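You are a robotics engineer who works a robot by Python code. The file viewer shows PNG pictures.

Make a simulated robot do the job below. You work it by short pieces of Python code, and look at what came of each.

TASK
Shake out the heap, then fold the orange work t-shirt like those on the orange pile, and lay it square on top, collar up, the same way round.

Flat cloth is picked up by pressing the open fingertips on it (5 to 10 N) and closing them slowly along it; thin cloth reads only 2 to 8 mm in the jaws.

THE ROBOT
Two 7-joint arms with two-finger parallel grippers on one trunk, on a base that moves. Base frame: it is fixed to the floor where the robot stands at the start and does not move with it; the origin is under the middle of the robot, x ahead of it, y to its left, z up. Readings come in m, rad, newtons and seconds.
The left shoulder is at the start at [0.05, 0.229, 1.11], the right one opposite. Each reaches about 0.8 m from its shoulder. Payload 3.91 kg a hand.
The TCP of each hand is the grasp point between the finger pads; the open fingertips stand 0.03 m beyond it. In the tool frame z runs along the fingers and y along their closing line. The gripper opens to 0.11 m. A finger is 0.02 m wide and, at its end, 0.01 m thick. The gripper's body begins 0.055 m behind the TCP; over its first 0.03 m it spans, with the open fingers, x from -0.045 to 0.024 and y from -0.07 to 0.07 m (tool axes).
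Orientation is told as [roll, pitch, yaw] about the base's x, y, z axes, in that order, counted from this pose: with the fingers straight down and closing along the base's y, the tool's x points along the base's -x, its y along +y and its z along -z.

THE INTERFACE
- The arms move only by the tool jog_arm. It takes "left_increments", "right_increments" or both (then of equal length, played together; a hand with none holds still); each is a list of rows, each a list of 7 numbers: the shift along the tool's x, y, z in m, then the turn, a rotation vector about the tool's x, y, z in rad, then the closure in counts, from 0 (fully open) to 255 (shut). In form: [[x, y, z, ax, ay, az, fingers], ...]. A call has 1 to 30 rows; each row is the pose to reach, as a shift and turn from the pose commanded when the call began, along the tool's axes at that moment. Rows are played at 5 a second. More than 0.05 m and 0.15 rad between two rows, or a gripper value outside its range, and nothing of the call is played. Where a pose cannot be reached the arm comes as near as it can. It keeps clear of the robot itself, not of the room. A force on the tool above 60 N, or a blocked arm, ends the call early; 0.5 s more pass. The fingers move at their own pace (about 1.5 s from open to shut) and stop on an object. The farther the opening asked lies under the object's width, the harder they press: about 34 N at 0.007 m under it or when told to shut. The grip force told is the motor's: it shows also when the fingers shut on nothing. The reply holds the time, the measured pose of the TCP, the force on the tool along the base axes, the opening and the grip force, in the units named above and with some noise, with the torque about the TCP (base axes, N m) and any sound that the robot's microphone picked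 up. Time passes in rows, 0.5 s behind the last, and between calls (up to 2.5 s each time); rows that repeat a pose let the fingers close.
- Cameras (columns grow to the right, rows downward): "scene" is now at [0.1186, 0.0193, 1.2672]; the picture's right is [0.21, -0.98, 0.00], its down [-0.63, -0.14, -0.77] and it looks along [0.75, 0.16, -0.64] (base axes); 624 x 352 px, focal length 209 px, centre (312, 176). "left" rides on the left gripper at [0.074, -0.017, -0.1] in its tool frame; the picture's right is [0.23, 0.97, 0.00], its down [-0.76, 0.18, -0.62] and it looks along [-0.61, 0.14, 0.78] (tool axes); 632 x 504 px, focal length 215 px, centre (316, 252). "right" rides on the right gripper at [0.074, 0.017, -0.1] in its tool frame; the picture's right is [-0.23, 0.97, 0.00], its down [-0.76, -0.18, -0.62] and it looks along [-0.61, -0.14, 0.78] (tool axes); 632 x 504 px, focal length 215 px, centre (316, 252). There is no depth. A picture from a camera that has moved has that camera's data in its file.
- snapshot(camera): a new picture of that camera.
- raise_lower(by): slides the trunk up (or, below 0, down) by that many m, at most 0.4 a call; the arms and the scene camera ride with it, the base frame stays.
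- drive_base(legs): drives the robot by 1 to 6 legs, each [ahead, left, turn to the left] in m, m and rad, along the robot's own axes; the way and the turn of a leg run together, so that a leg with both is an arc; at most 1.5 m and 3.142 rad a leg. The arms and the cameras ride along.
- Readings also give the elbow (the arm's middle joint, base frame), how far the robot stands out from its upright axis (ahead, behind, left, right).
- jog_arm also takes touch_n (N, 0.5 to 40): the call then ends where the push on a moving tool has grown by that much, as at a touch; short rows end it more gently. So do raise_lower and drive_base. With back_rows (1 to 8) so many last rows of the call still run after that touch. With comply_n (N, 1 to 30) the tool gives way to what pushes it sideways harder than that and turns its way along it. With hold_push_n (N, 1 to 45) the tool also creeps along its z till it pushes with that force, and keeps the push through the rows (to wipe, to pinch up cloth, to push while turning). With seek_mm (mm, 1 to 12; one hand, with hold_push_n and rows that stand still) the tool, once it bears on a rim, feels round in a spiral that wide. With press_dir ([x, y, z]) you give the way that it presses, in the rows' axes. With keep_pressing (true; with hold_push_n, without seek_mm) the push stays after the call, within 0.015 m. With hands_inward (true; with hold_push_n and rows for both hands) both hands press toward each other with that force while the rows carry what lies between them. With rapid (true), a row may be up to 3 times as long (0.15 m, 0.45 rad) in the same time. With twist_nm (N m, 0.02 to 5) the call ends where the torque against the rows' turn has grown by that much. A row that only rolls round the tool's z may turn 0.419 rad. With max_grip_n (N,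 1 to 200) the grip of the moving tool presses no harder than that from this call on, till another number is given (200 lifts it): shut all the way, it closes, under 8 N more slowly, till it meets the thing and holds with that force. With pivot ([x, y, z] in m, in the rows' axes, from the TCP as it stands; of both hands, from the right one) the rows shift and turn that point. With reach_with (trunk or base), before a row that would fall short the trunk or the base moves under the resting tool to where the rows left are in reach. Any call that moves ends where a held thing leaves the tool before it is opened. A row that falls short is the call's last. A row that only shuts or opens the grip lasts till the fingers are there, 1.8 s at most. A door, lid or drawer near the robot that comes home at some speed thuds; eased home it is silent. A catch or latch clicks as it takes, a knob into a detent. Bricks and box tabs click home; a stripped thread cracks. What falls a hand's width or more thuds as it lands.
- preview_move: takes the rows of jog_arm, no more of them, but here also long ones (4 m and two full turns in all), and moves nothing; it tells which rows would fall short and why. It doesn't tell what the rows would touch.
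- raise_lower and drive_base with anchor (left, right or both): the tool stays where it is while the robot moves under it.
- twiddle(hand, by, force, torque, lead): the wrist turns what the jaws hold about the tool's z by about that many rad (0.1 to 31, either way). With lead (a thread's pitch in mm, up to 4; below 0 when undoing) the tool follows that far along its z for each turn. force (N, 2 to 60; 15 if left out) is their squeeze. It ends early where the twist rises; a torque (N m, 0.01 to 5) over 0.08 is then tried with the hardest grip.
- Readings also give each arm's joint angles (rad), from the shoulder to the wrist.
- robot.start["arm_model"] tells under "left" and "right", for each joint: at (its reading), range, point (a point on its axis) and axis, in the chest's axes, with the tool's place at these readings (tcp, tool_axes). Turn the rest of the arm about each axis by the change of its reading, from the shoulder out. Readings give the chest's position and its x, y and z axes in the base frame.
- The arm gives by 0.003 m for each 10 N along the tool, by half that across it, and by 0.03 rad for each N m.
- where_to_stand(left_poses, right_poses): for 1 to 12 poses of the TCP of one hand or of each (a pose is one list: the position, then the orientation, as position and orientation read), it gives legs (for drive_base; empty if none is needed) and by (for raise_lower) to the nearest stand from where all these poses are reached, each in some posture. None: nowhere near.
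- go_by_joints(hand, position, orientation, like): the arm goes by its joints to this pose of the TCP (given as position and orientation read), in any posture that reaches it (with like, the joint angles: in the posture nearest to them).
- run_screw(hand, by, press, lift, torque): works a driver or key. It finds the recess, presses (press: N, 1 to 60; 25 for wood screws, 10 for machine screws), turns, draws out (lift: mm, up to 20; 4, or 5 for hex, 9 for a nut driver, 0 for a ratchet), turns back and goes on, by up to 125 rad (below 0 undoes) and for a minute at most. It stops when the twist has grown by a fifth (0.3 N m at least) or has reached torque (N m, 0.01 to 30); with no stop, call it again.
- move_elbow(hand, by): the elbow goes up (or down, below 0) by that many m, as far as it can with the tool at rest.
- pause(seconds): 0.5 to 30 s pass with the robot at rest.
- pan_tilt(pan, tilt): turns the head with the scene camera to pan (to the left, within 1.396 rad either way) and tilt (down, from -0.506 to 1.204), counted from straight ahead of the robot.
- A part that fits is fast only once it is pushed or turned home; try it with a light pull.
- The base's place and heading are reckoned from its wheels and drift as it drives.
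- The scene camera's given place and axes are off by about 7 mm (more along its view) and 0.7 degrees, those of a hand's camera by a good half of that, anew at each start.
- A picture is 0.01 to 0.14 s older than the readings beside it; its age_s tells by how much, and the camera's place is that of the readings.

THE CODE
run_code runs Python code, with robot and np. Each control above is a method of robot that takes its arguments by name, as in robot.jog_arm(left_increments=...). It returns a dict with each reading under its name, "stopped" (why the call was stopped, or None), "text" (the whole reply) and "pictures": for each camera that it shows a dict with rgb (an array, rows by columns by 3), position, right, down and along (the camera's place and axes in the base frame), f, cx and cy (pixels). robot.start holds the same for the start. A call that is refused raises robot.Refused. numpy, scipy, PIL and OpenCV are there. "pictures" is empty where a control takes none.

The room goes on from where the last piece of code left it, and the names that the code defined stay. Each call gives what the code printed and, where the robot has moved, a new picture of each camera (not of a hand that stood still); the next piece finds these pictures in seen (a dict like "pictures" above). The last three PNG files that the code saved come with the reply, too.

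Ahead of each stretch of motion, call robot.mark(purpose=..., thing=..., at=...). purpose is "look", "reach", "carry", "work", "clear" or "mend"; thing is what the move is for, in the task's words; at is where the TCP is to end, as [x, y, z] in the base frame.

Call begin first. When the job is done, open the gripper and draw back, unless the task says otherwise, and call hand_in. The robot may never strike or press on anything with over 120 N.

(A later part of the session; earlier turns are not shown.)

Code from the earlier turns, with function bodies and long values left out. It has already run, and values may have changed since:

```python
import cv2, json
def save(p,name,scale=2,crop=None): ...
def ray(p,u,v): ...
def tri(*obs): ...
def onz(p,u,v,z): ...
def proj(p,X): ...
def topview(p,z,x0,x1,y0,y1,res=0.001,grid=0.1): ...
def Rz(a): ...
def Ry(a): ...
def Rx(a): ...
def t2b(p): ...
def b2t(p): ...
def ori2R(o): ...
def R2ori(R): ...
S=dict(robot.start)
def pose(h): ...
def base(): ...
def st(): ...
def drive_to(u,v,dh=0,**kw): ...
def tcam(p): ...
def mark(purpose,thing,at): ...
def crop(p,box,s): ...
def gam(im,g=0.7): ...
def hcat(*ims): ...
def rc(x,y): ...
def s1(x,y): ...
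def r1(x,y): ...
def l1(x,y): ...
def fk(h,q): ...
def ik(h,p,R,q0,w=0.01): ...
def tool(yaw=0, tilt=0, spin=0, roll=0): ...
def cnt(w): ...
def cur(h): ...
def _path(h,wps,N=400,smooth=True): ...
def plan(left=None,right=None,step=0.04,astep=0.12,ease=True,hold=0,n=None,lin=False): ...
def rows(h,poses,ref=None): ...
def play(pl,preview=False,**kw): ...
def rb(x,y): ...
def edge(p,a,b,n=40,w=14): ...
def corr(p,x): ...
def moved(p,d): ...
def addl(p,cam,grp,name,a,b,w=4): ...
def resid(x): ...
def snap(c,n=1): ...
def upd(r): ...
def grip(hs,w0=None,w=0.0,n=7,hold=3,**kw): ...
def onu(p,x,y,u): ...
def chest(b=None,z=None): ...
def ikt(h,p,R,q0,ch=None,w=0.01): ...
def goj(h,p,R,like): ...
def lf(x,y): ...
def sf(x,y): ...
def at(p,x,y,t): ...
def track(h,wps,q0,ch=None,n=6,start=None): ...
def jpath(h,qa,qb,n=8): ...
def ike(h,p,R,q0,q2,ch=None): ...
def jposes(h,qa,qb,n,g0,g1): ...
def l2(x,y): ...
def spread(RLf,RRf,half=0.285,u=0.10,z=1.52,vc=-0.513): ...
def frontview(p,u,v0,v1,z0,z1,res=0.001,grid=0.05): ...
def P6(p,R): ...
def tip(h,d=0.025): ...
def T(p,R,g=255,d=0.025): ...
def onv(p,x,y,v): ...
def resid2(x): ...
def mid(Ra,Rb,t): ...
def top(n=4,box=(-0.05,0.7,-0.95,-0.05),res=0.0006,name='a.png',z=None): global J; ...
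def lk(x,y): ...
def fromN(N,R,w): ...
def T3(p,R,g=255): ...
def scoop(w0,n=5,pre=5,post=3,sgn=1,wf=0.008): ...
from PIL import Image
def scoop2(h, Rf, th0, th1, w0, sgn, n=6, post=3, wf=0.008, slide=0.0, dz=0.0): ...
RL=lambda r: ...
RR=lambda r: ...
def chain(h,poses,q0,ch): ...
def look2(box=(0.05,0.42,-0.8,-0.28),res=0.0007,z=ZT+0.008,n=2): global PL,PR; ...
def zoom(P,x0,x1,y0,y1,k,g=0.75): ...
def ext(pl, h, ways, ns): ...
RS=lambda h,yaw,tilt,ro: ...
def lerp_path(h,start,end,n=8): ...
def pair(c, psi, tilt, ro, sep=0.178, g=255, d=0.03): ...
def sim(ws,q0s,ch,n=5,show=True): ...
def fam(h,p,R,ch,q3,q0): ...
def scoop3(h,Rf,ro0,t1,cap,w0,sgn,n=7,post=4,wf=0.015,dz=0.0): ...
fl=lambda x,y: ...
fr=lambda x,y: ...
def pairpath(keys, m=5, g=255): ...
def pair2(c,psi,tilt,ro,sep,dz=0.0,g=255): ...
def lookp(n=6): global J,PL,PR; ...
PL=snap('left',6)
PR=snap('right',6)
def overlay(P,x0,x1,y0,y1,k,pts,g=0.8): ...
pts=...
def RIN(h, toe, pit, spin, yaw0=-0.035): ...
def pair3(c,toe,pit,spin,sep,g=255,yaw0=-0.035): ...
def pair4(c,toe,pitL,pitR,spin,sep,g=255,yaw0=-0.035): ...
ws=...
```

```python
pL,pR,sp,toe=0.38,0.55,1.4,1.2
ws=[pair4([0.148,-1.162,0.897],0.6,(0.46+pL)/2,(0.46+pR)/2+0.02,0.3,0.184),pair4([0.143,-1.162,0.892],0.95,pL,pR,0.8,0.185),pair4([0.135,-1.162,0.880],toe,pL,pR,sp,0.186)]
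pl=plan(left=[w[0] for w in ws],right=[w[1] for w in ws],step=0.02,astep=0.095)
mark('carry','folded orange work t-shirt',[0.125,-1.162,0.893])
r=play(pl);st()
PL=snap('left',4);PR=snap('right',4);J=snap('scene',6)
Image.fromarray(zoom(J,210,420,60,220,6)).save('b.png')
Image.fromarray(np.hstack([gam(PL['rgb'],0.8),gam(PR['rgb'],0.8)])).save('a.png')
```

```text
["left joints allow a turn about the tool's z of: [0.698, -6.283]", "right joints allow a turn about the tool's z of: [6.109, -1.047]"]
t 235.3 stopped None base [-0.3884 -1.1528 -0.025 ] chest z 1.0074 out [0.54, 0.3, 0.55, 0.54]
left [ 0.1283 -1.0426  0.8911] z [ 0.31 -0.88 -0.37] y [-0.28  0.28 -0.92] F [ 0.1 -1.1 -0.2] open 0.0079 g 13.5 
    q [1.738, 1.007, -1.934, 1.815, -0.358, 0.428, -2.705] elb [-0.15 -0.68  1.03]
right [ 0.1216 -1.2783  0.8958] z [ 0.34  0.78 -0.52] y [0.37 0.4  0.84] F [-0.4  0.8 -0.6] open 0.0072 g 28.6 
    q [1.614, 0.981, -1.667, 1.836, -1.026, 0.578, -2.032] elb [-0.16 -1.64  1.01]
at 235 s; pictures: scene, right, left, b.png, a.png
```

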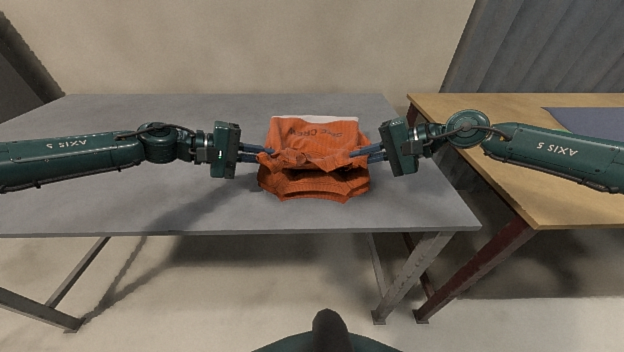

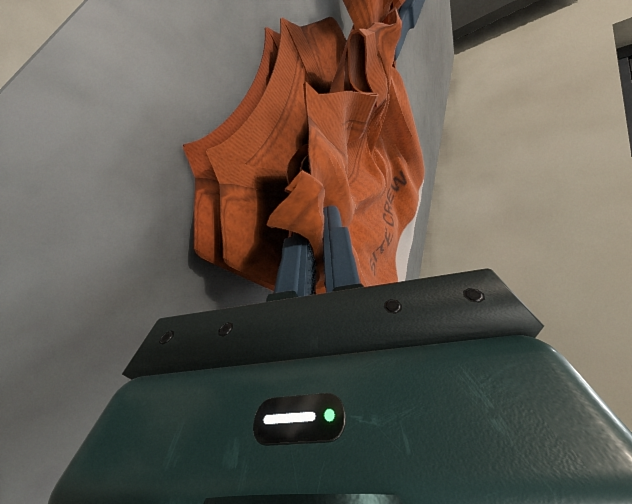

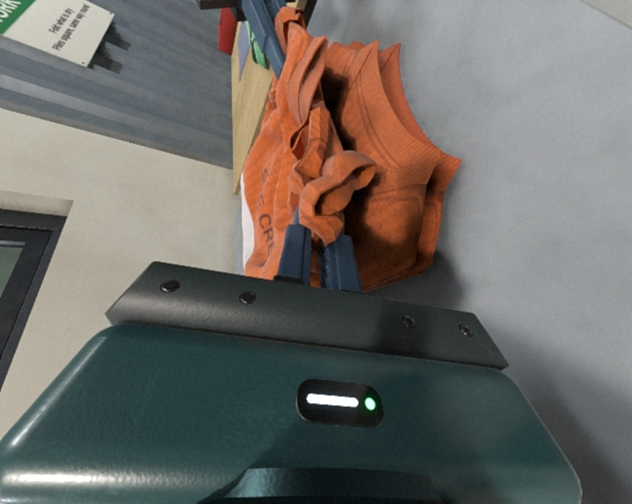

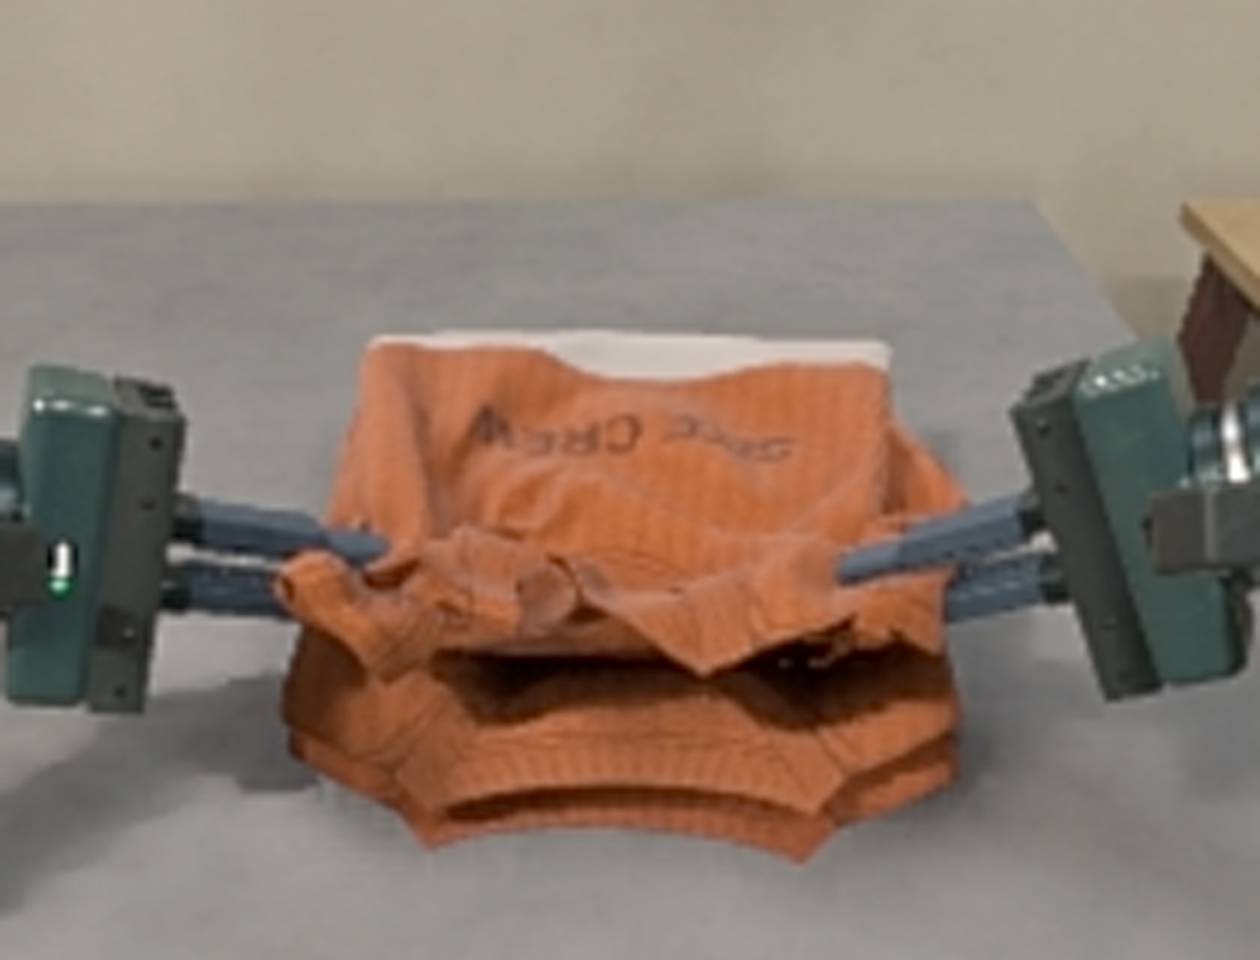

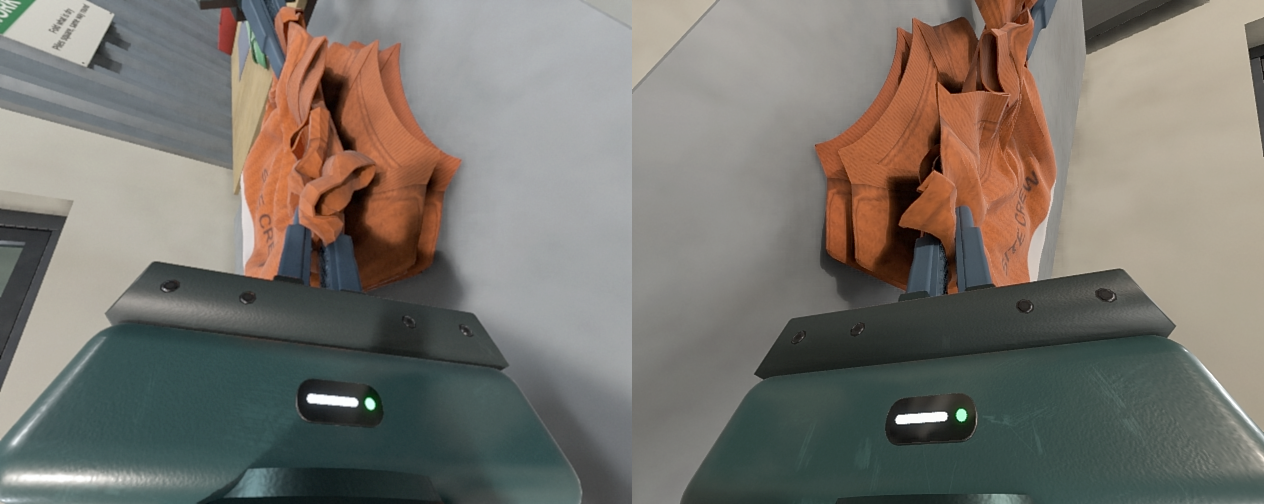

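```python
PL=snap('left',6);PR=snap('right',6)
a=np.rot90(zoom(PL,225,470,0,300,4.5,0.8),-1).copy();b=np.rot90(zoom(PR,175,440,0,300,4.5,0.8),1).copy()
Image.fromarray(a).save('a.png');Image.fromarray(b).save('b.png')
print(PL['position'],PR['position'],tip('left',0.03),tip('right',0.03))
```

```text
[ 0.0365 -0.9876  0.9565] [ 0.0317 -1.312   0.9773] [ 0.1375 -1.069   0.8801] [ 0.1318 -1.2548  0.8802]
at 235 s; pictures: a.png, b.png
```

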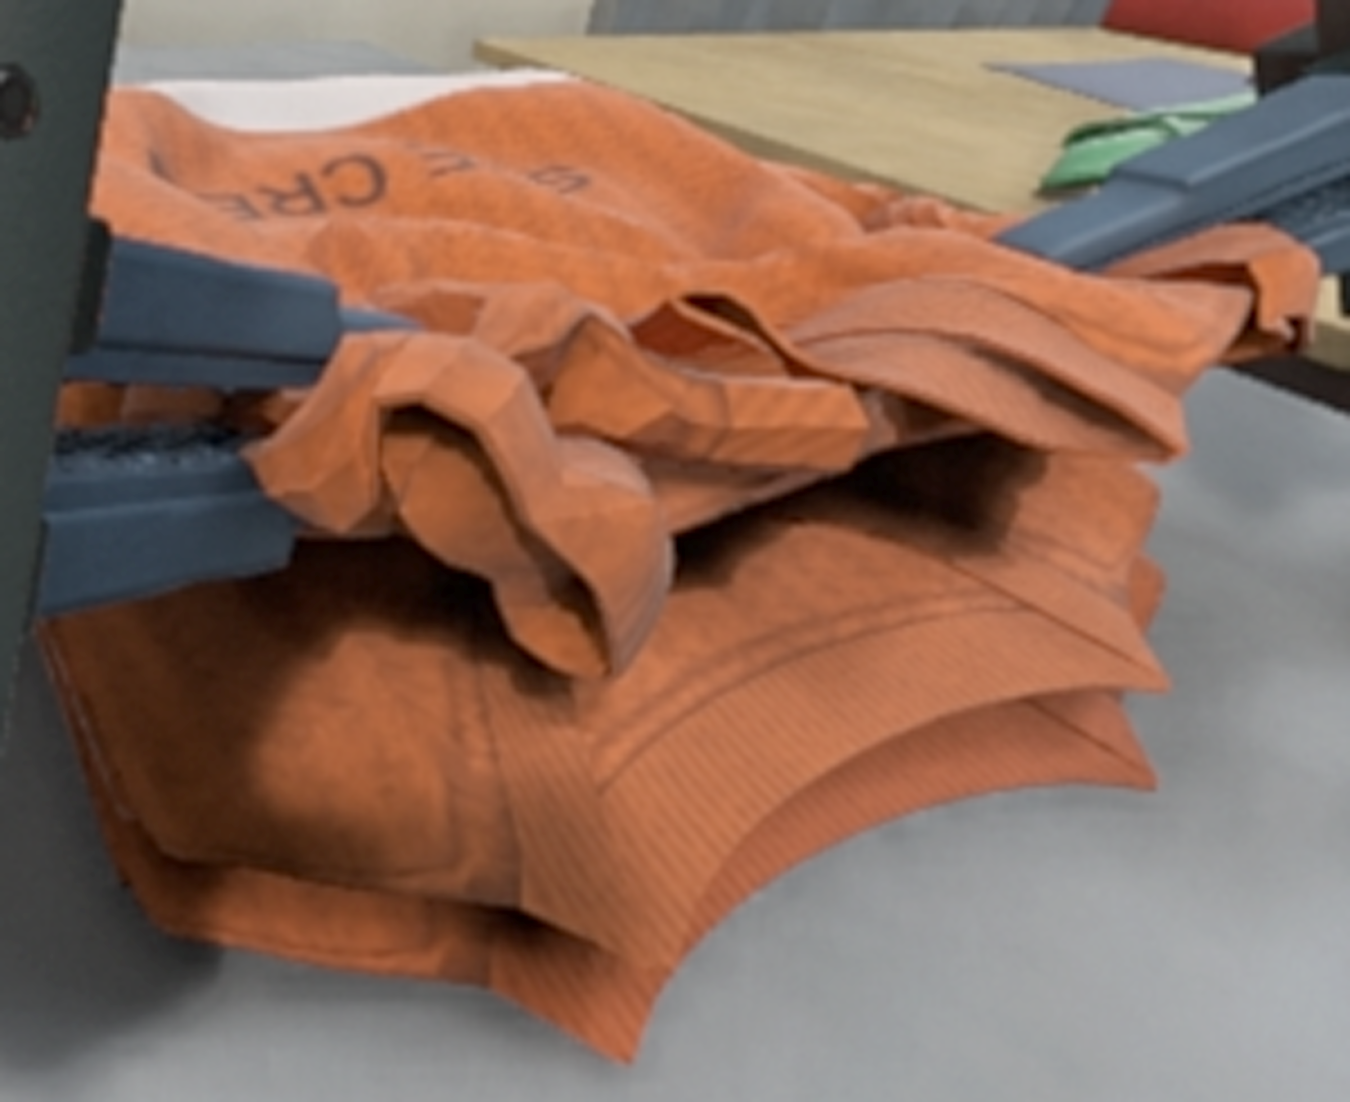

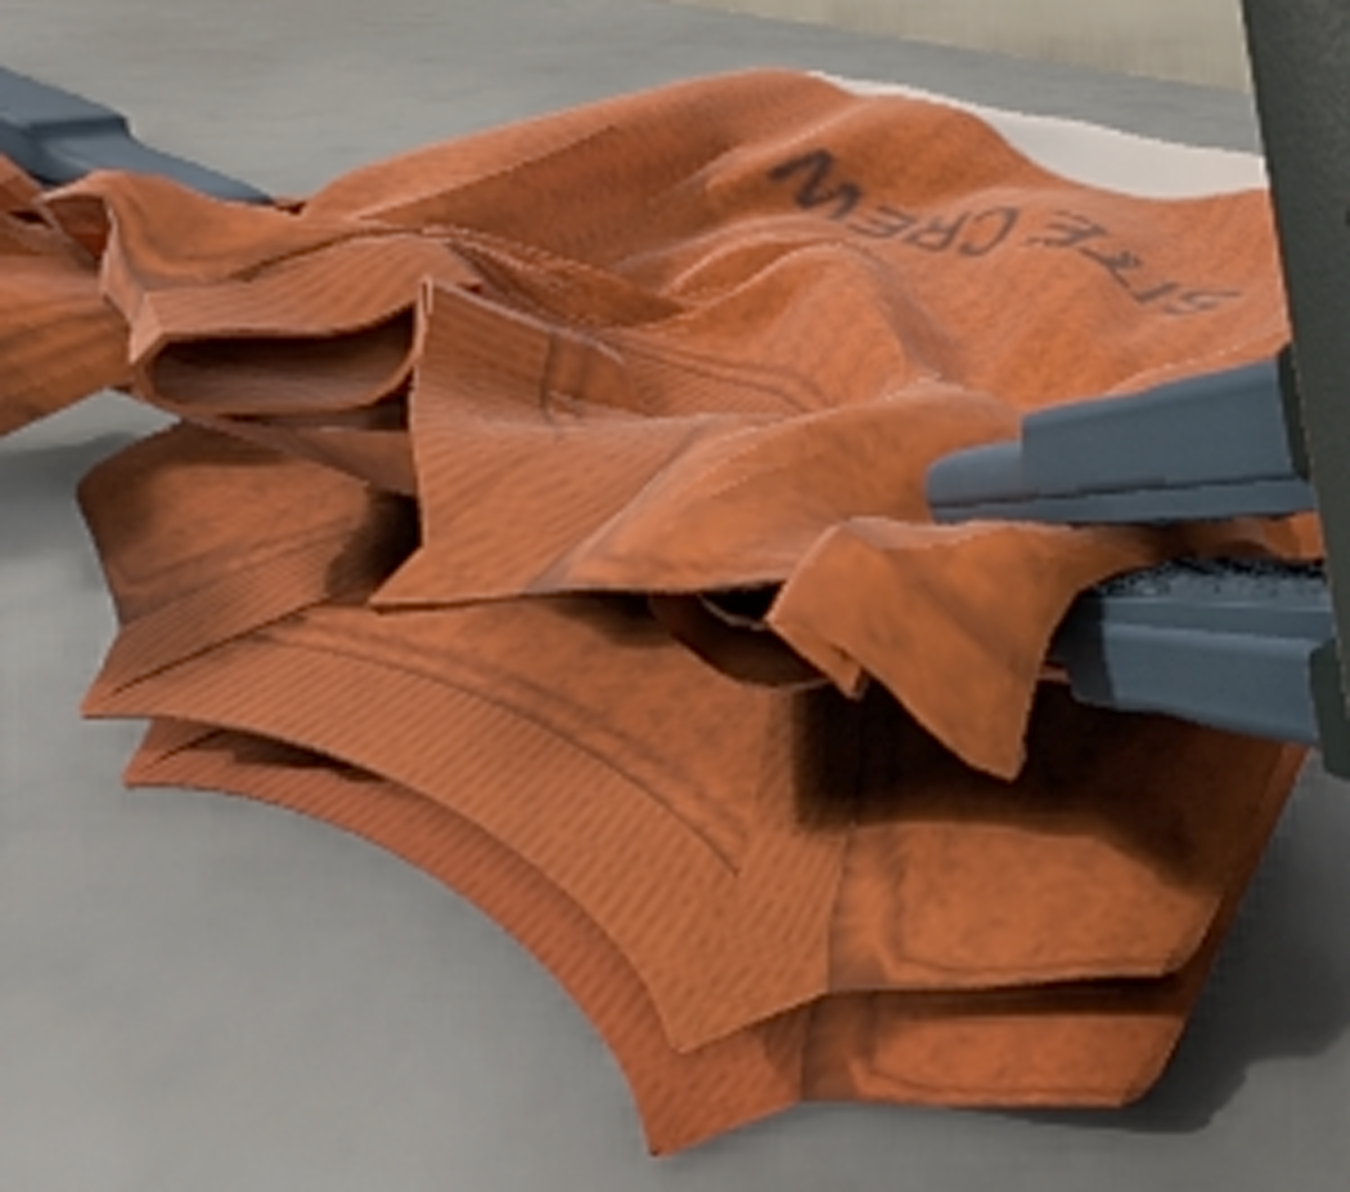

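```python
J=snap('scene',10)
Image.fromarray(zoom(J,255,375,105,205,10,0.8)).save('a.png')
# pixel from rotated zooms
La=lambda x,y:(PL,225+y/4.5,(1350-x)/4.5)
Rb=lambda x,y:(PR,440-y/4.5,x/4.5)
print('C',tri(La(385,178),Rb(975,225)))
print('S',tri(La(570,180),Rb(1215,298)))
print('neck R',tri(La(1180,458),Rb(372,605)))
print('pile neck R',tri(La(1168,690),Rb(680,1050)))
print('pile neck L',tri(La(648,965),Rb(82,714)))
print('low neck R',tri(La(1156,788),Rb(655,1155)),'low neck L',tri(La(630,1062),Rb(124,784)))
print('neck L',tri(La(860,440),Rb(135,362)))
```

```text
C (array([ 0.271 , -1.1695,  0.8734]), [0.0043431028311292814, 0.004343102831129459])
S (array([ 0.2674, -1.2439,  0.8684]), [0.00531820792400654, 0.005318207924006651])
neck R (array([ 0.0823, -1.1847,  0.8833]), [0.0037245637019719348, 0.0037245637019719226])
pile neck R (array([ 0.0716, -1.2295,  0.8205]), [0.0020225644251458084, 0.0020225644251458167])
pile neck L (array([ 0.0749, -1.0835,  0.8246]), [0.0010066226779474432, 0.0010066226779474538])
low neck R (array([ 0.063 , -1.2271,  0.8009]), [0.001425970434876821, 0.001425970434876843]) low neck L (array([ 0.0718, -1.0833,  0.8058]), [0.0017753627796061515, 0.001775362779606196])
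neck L (array([ 0.0974, -1.1191,  0.8945]), [0.004772053735701497, 0.004772053735701337])
at 235 s; pictures: a.png
```

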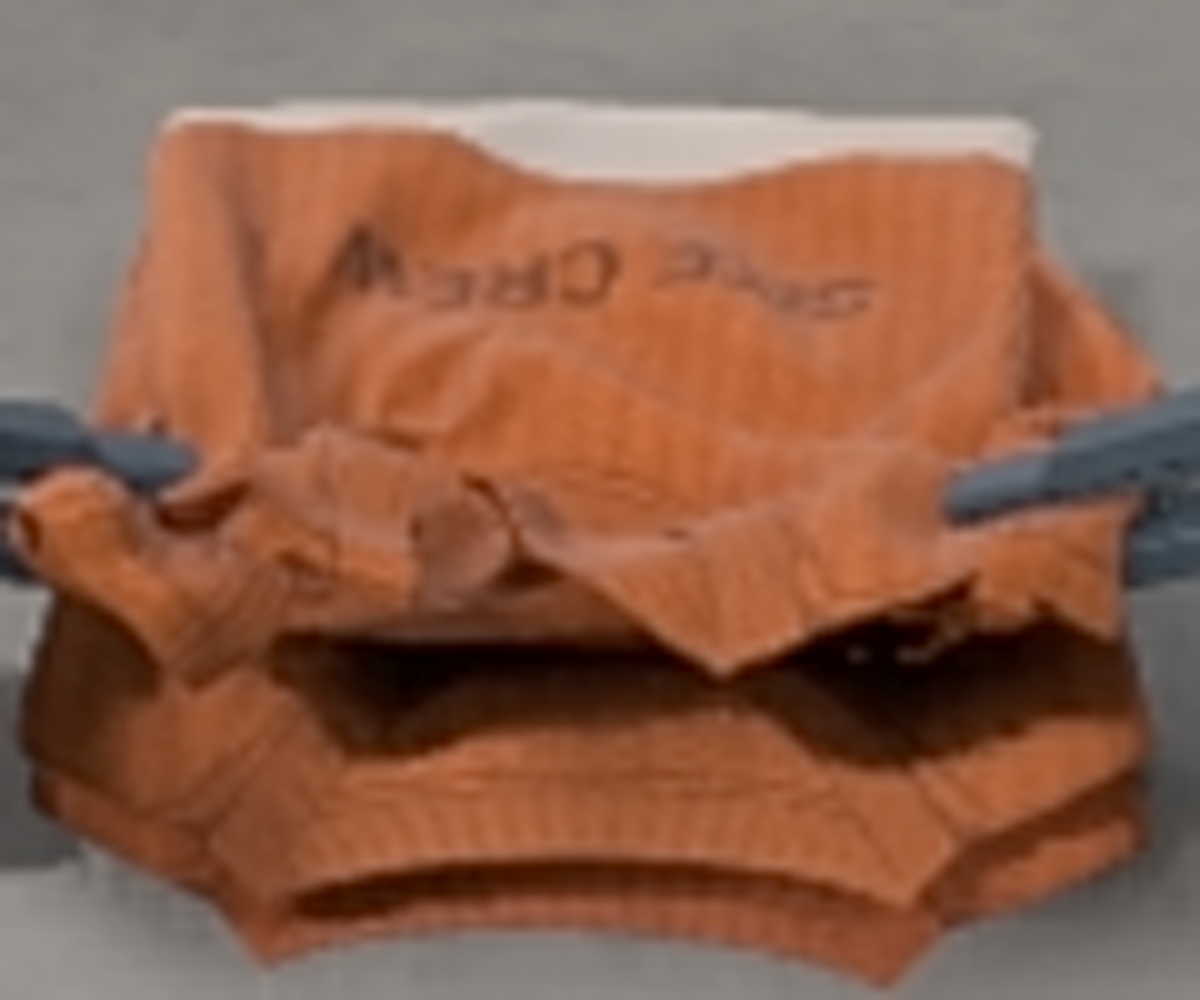

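```python
pL,pR,sp,toe=0.38,0.52,1.48,1.42
w=pair4([0.133,-1.161,0.864],toe,pL,pR,sp,0.190)
pl=plan(left=[w[0]],right=[w[1]],step=0.008,astep=0.07)
n0=len(pl['left'])
gL,gR=cnt(0.0130),cnt(0.0125)
w1=pair4([0.133,-1.161,0.864],toe,pL,pR,sp,0.190);w2=pair4([0.132,-1.161,0.864],toe,pL,pR,sp,0.236);w3=pair4([0.132,-1.161,0.866],toe,pL,pR,sp,0.33)
for k,(h,g) in enumerate((('left',gL),('right',gR))):
    ext(pl,h,[(w1[k][0],w1[k][1],g)]*2+[(w2[k][0],w2[k][1],g),(w3[k][0],w3[k][1],g)],[1,2,6,6])
r=play(pl,preview=True)
for h in ('left','right'):
    q,e1,e2,el=chain(h,pl[h],S[h+'_joint angles'],chest());print(h,q.round(2),round(e1,4),round(e2,3),el.round(2))
def lookc():
    global PL,PR,J
    PL=snap('left',5);PR=snap('right',5);J=snap('scene',8)
    Image.fromarray(zoom(J,235,395,100,210,8,0.8)).save('a.png')
    a=np.rot90(zoom(PL,215,480,0,300,3,0.8),-1);b=np.rot90(zoom(PR,175,440,0,300,3,0.8),1)
    Image.fromarray(np.hstack([a,b])).save('b.png')
if 'every row' in r['text']:
    mark('work','orange work t-shirt: spread the shoulders on the pile',[0.128,-1.161,0.877])
    r=play({h:v[:n0+9] for h,v in pl.items()});st();lookc()
```

```text
21 rows: every row is in reach
left [ 1.53  1.05 -1.7   1.52 -0.36  0.94 -2.98] 0.0 0.0 [-0.16 -0.67  1.  ]
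right [ 1.41  1.05 -1.45  1.6  -0.72  0.96 -2.67] 0.0 0.0 [-0.18 -1.65  0.98]
["left joints allow a turn about the tool's z of: [0.175, -6.283]", "right joints allow a turn about the tool's z of: [6.283, -0.524]"]
t 238.8 stopped None base [-0.3884 -1.1528 -0.025 ] chest z 1.0087 out [0.56, 0.3, 0.54, 0.54]
left [ 0.1332 -1.0152  0.8756] z [ 0.11 -0.92 -0.37] y [-0.13  0.36 -0.92] F [0.1 0.2 0.1] open 0.013 g 0.0 
    q [1.433, 0.988, -1.574, 1.583, -0.487, 0.845, -2.861] elb [-0.14 -0.68  0.98]
right [ 0.1232 -1.3043  0.8794] z [ 0.16  0.85 -0.5 ] y [0.17 0.47 0.87] F [-0.6  0.5 -0.2] open 0.0124 g 1.0 
    q [1.433, 0.97, -1.492, 1.646, -0.768, 0.85, -2.585] elb [-0.16 -1.63  0.98]
at 239 s; pictures: scene, right, left, a.png, b.png
```

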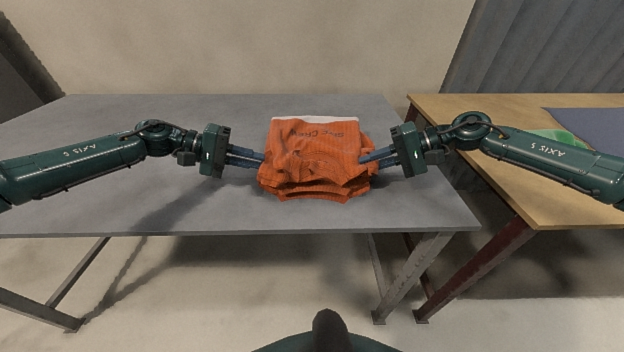

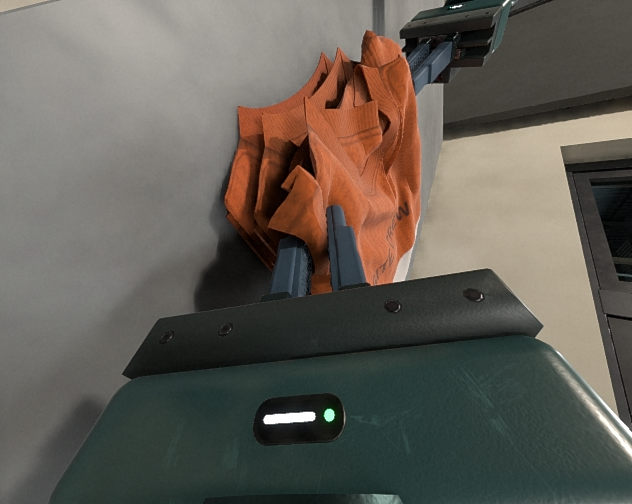

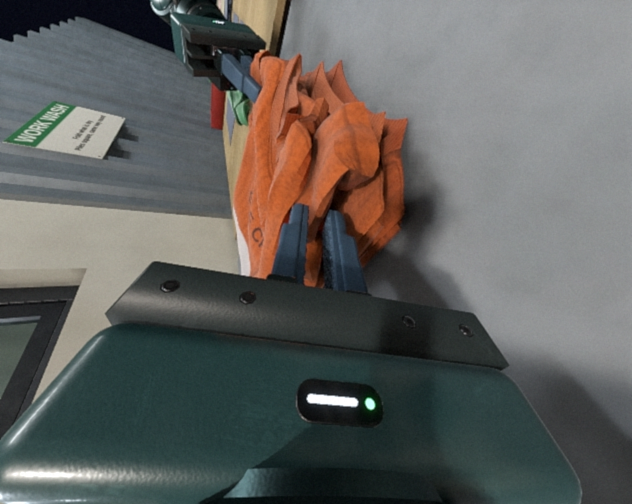

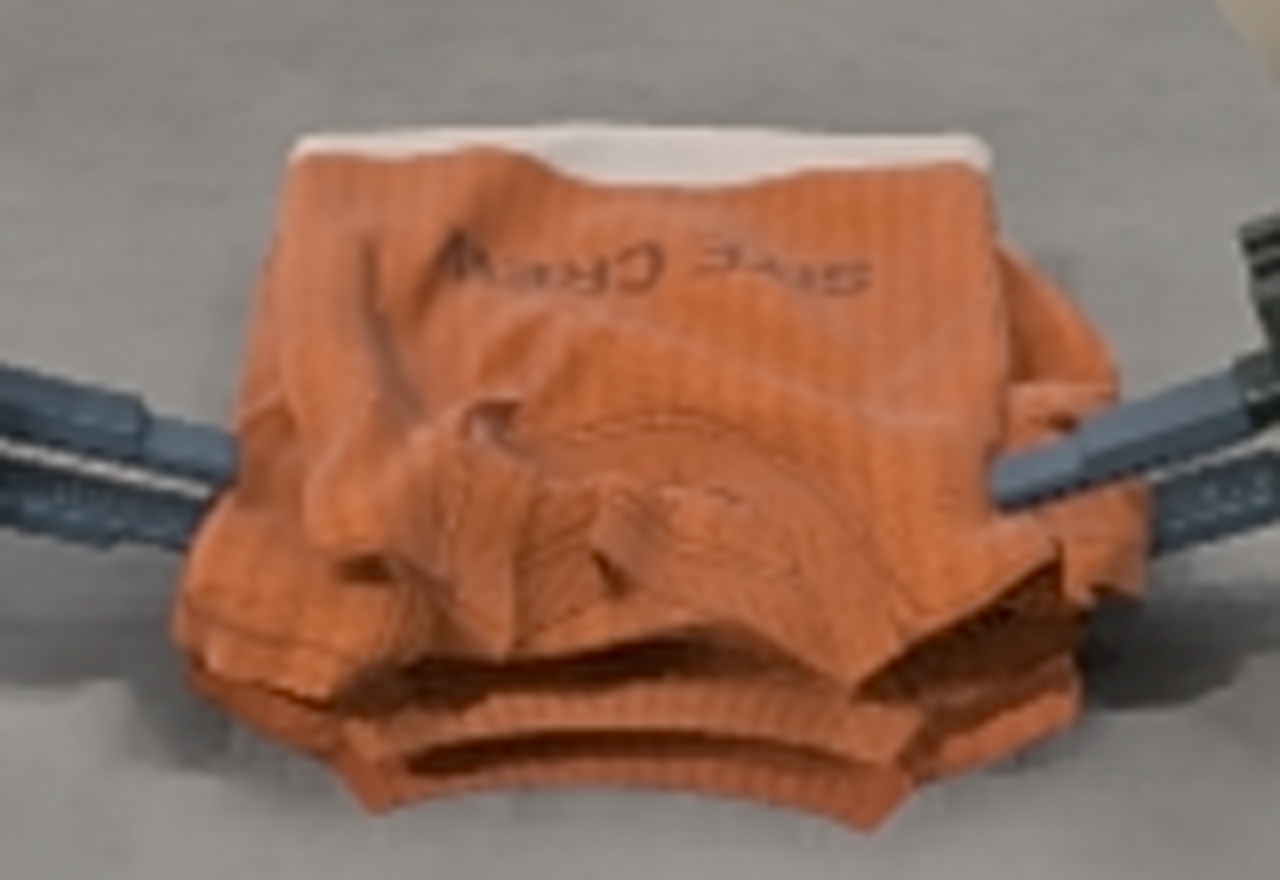

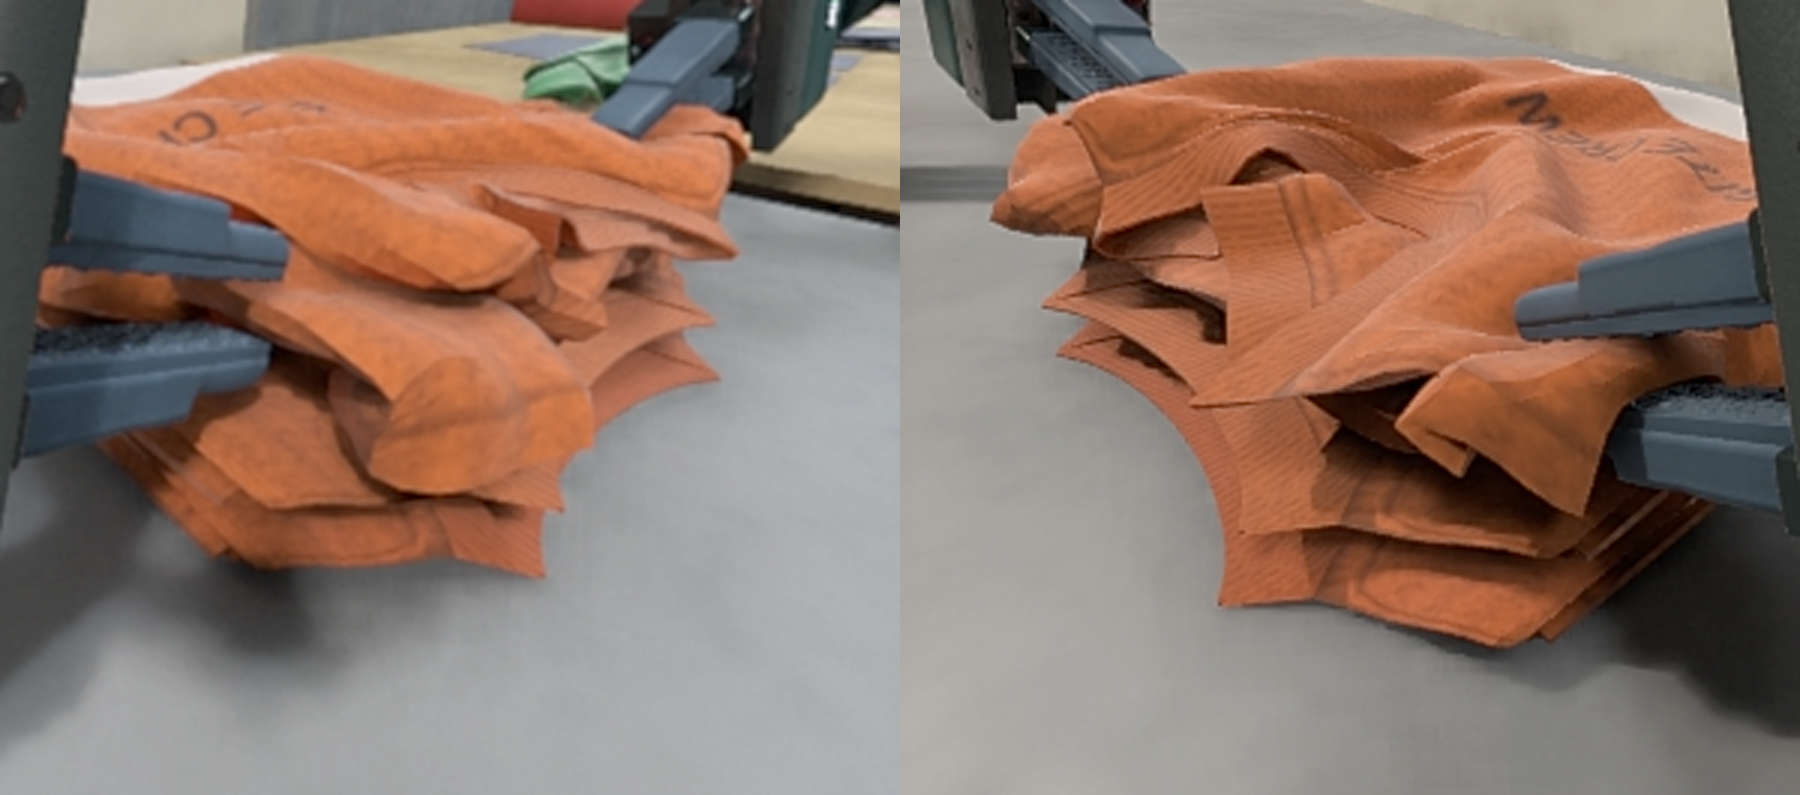

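```python
PL=snap('left',8);PR=snap('right',8);J=snap('scene',12)
Image.fromarray(np.rot90(zoom(PL,225,425,70,300,6,0.8),-1).copy()).save('a.png')
Image.fromarray(zoom(J,245,325,125,205,14,0.8)).save('b.png')
Image.fromarray(np.rot90(zoom(PR,290,430,20,170,8,0.8),1).copy()).save('c.png')
print(PL['position'],PR['position'],J['position'],tip('left',0.03),tip('right',0.03))
```

```text
[ 0.0533 -0.9399  0.9361] [ 0.0387 -1.3619  0.9527] [-0.2636 -1.1466  1.1777] [ 0.1364 -1.0428  0.8644] [ 0.128  -1.2787  0.8645]
at 239 s; pictures: a.png, b.png, c.png
```

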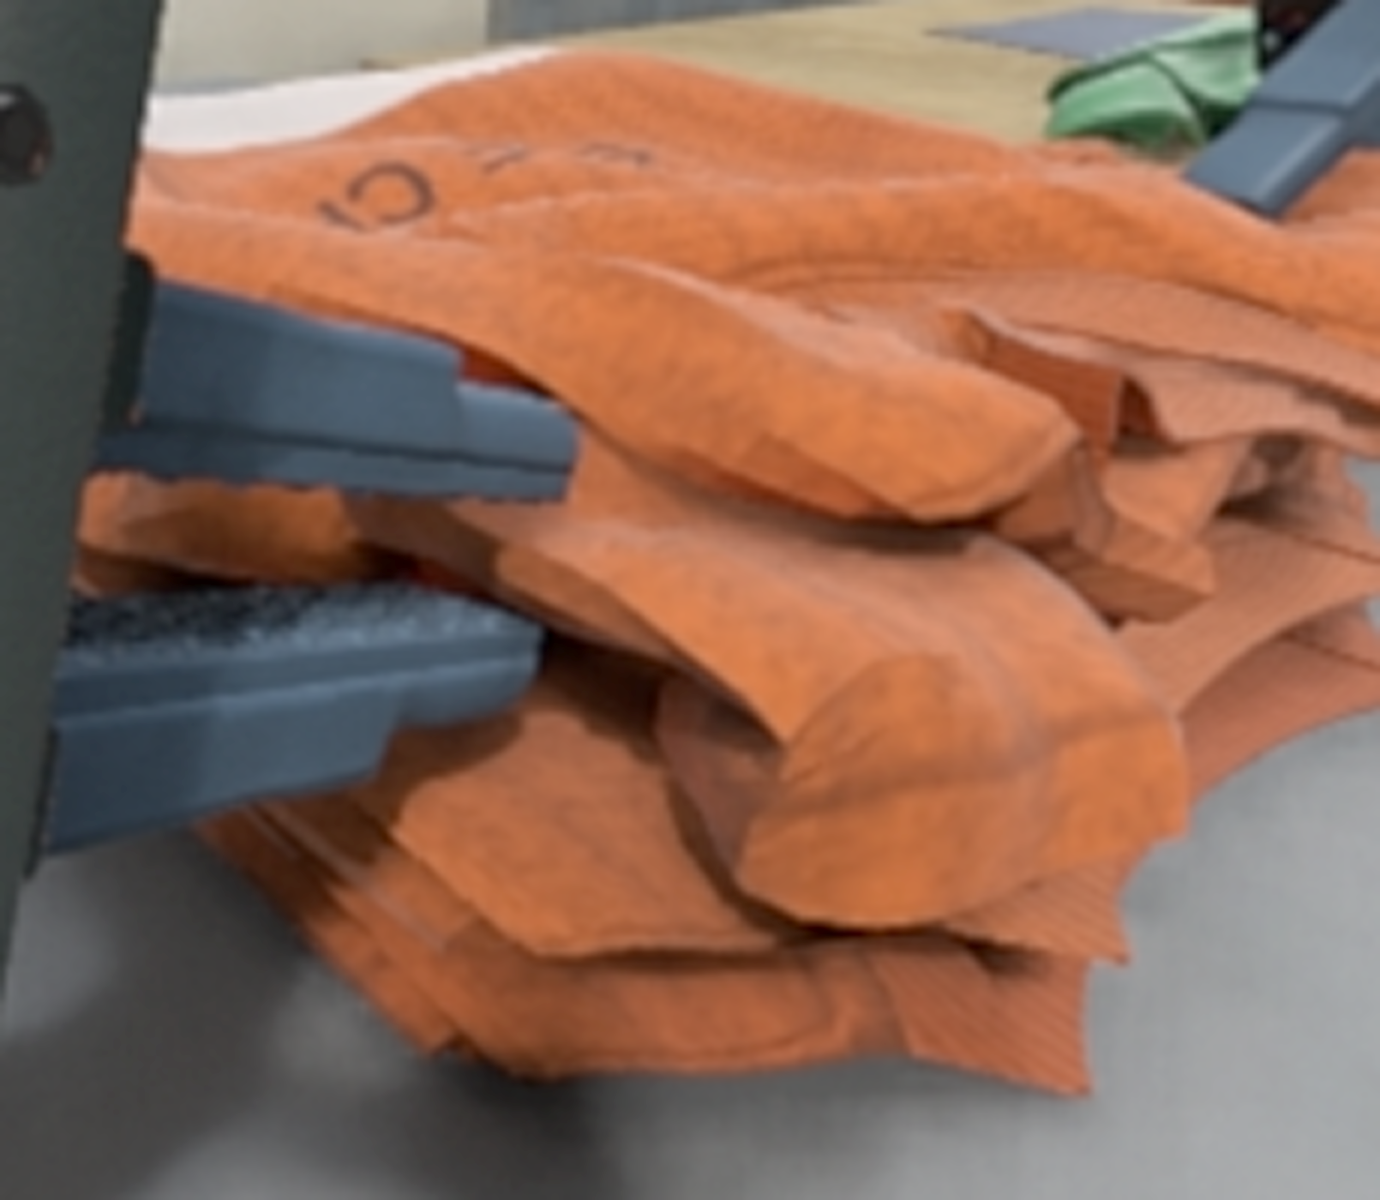

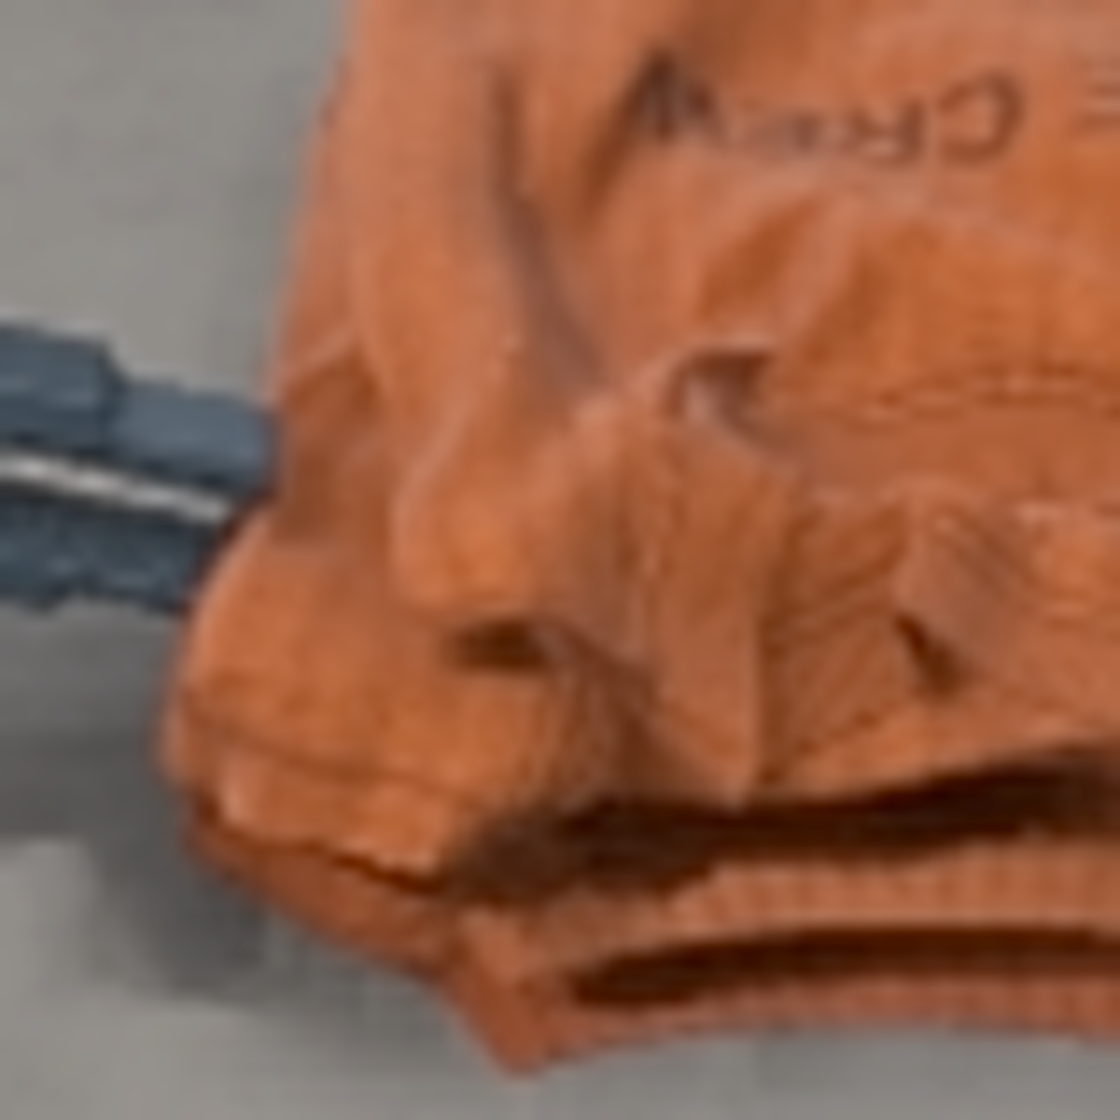

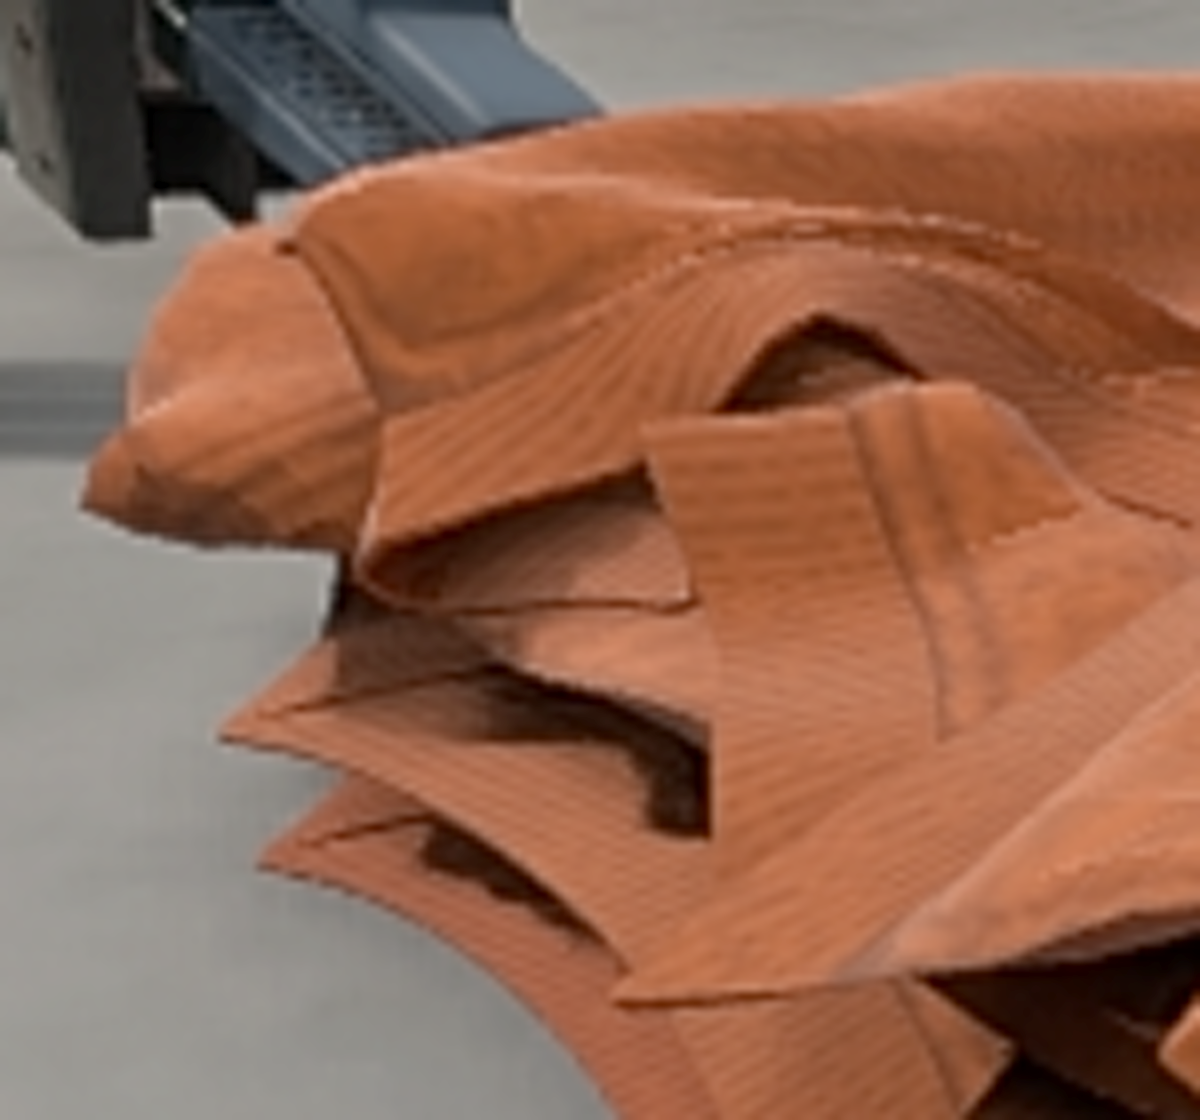

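```python
La=lambda x,y:(PL,225+y/6,70+(1380-x)/6)
Sc=lambda x,y:(J,245+x/14,125+y/14)
Rc_=lambda x,y:(PR,430-y/8,20+x/8)
for n_,o in {'shoulder corner':(La(930,520),Sc(410,610)),'ridge end':(La(1075,430),Sc(540,625),Rc_(298,238)),'neck L':(La(1210,590),Sc(740,805),Rc_(365,570)),
  'hem corner':(La(1185,835),Sc(430,875),Rc_(82,505)),'hem side':(La(780,740),Sc(185,690)),'pile neck':(La(1128,962),Sc(560,985),Rc_(220,738))}.items():
    x,e=tri(*o);print(n_,x.round(4),np.round(e,4))
# chest edge: scene silhouette points, intersect with left-camera edge curve
edgeL=np.array([(460,340),(540,385),(620,450),(700,490),(820,515),(930,520)],float)
tt=np.linspace(0,5,200);EL=np.stack([np.interp(tt,range(6),edgeL[:,k]) for k in range(2)],1)
for s in ((352,280),(370,370),(410,450),(397,520)):
    best=min(((sum(tri(La(*e),Sc(*s))[1]),tuple(e)) for e in EL))
    print(s,np.round(best[1]),tri(La(*best[1]),Sc(*s))[0].round(4),round(best[0],4))
print('pile shoulder corner',onz(*La(540,955),0.835).round(3))
for h in ('left','right'):
    p,R=cur(h);w=S[h+'_opening'];print(h,[(p+R@np.array([0,s*w/2,0.03])).round(4) for s in (1,-1)])
```

```text
shoulder corner [ 0.1018 -1.072   0.8767] [0.003 0.003]
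ridge end [ 0.0961 -1.0931  0.8834] [0.0032 0.0017 0.0044]
neck L [ 0.084  -1.1237  0.8559] [0.0026 0.0022 0.0041]
hem corner [ 0.0706 -1.0745  0.8523] [0.0026 0.0019 0.003 ]
hem side [ 0.0956 -1.0355  0.8675] [0.0014 0.0014]
pile neck [ 0.072  -1.0905  0.8247] [0.0043 0.0042 0.0042]
(352, 280) [460. 340.] [ 0.1615 -1.0585  0.8918] 0.0214
(370, 370) [460. 340.] [ 0.1585 -1.0603  0.8846] 0.0057
(410, 450) [532. 381.] [ 0.1499 -1.067   0.8771] 0.0001
(397, 520) [617. 447.] [ 0.1355 -1.066   0.8729] 0.0001
pile shoulder corner [ 0.11  -1.025  0.835]
left [array([ 0.1356, -1.0405,  0.8584]), array([ 0.1373, -1.0452,  0.8704])]
right [array([ 0.1291, -1.2758,  0.8699]), array([ 0.127 , -1.2816,  0.8592])]
at 239 s; pictures: none, as the robot has not moved
```

```python
def LF(p,R,w,g=None,s=1): return (np.array(p,float)-R@np.array([0,s*w/2,0.03]),R,cnt(w) if g is None else g)
RLh=RIN('left',1.33,0.36,1.48)
way=[LF([0.141,-1.021,0.861],RLh,0.022),LF([0.149,-1.026,0.879],RLh,0.034),LF([0.152,-1.052,0.8695],RLh,0.037),LF([0.148,-1.082,0.866],RLh,0.037)]
pl=plan(left=way,step=0.009,astep=0.05)
r=play(pl,preview=True)
if 'every row' in r['text']:
    mark('mend','left shoulder of the orange work t-shirt',way[-1][0])
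    r=play(pl);st()
    PL=snap('left',6);PR=snap('right',4);J=snap('scene',8)
    Image.fromarray(np.rot90(zoom(PL,215,425,60,300,5,0.8),-1).copy()).save('a.png')
    Image.fromarray(zoom(J,235,395,100,210,8,0.8)).save('b.png')
```

```text
14 rows: every row is in reach
["left joints allow a turn about the tool's z of: [0.524, -6.283]"]
t 241.9 stopped None base [-0.3884 -1.1528 -0.025 ] chest z 1.0094 out [0.56, 0.3, 0.53, 0.54]
left [ 0.1452 -1.0606  0.8932] z [ 0.19 -0.92 -0.35] y [-0.15  0.32 -0.93] F [0.2 0.9 0.4] open 0.0374 g 0.0 
    q [1.477, 0.918, -1.597, 1.644, -0.541, 0.648, -2.723] elb [-0.12 -0.7   0.99]
right [ 0.1231 -1.3048  0.8793] z [ 0.16  0.85 -0.5 ] y [0.17 0.47 0.87] F [-0.6  0.1 -0.2] open 0.0124 g 1.0 
    q [1.431, 0.97, -1.492, 1.646, -0.768, 0.852, -2.587] elb [-0.16 -1.63  0.98]
at 242 s; pictures: scene, left, a.png, b.png
```

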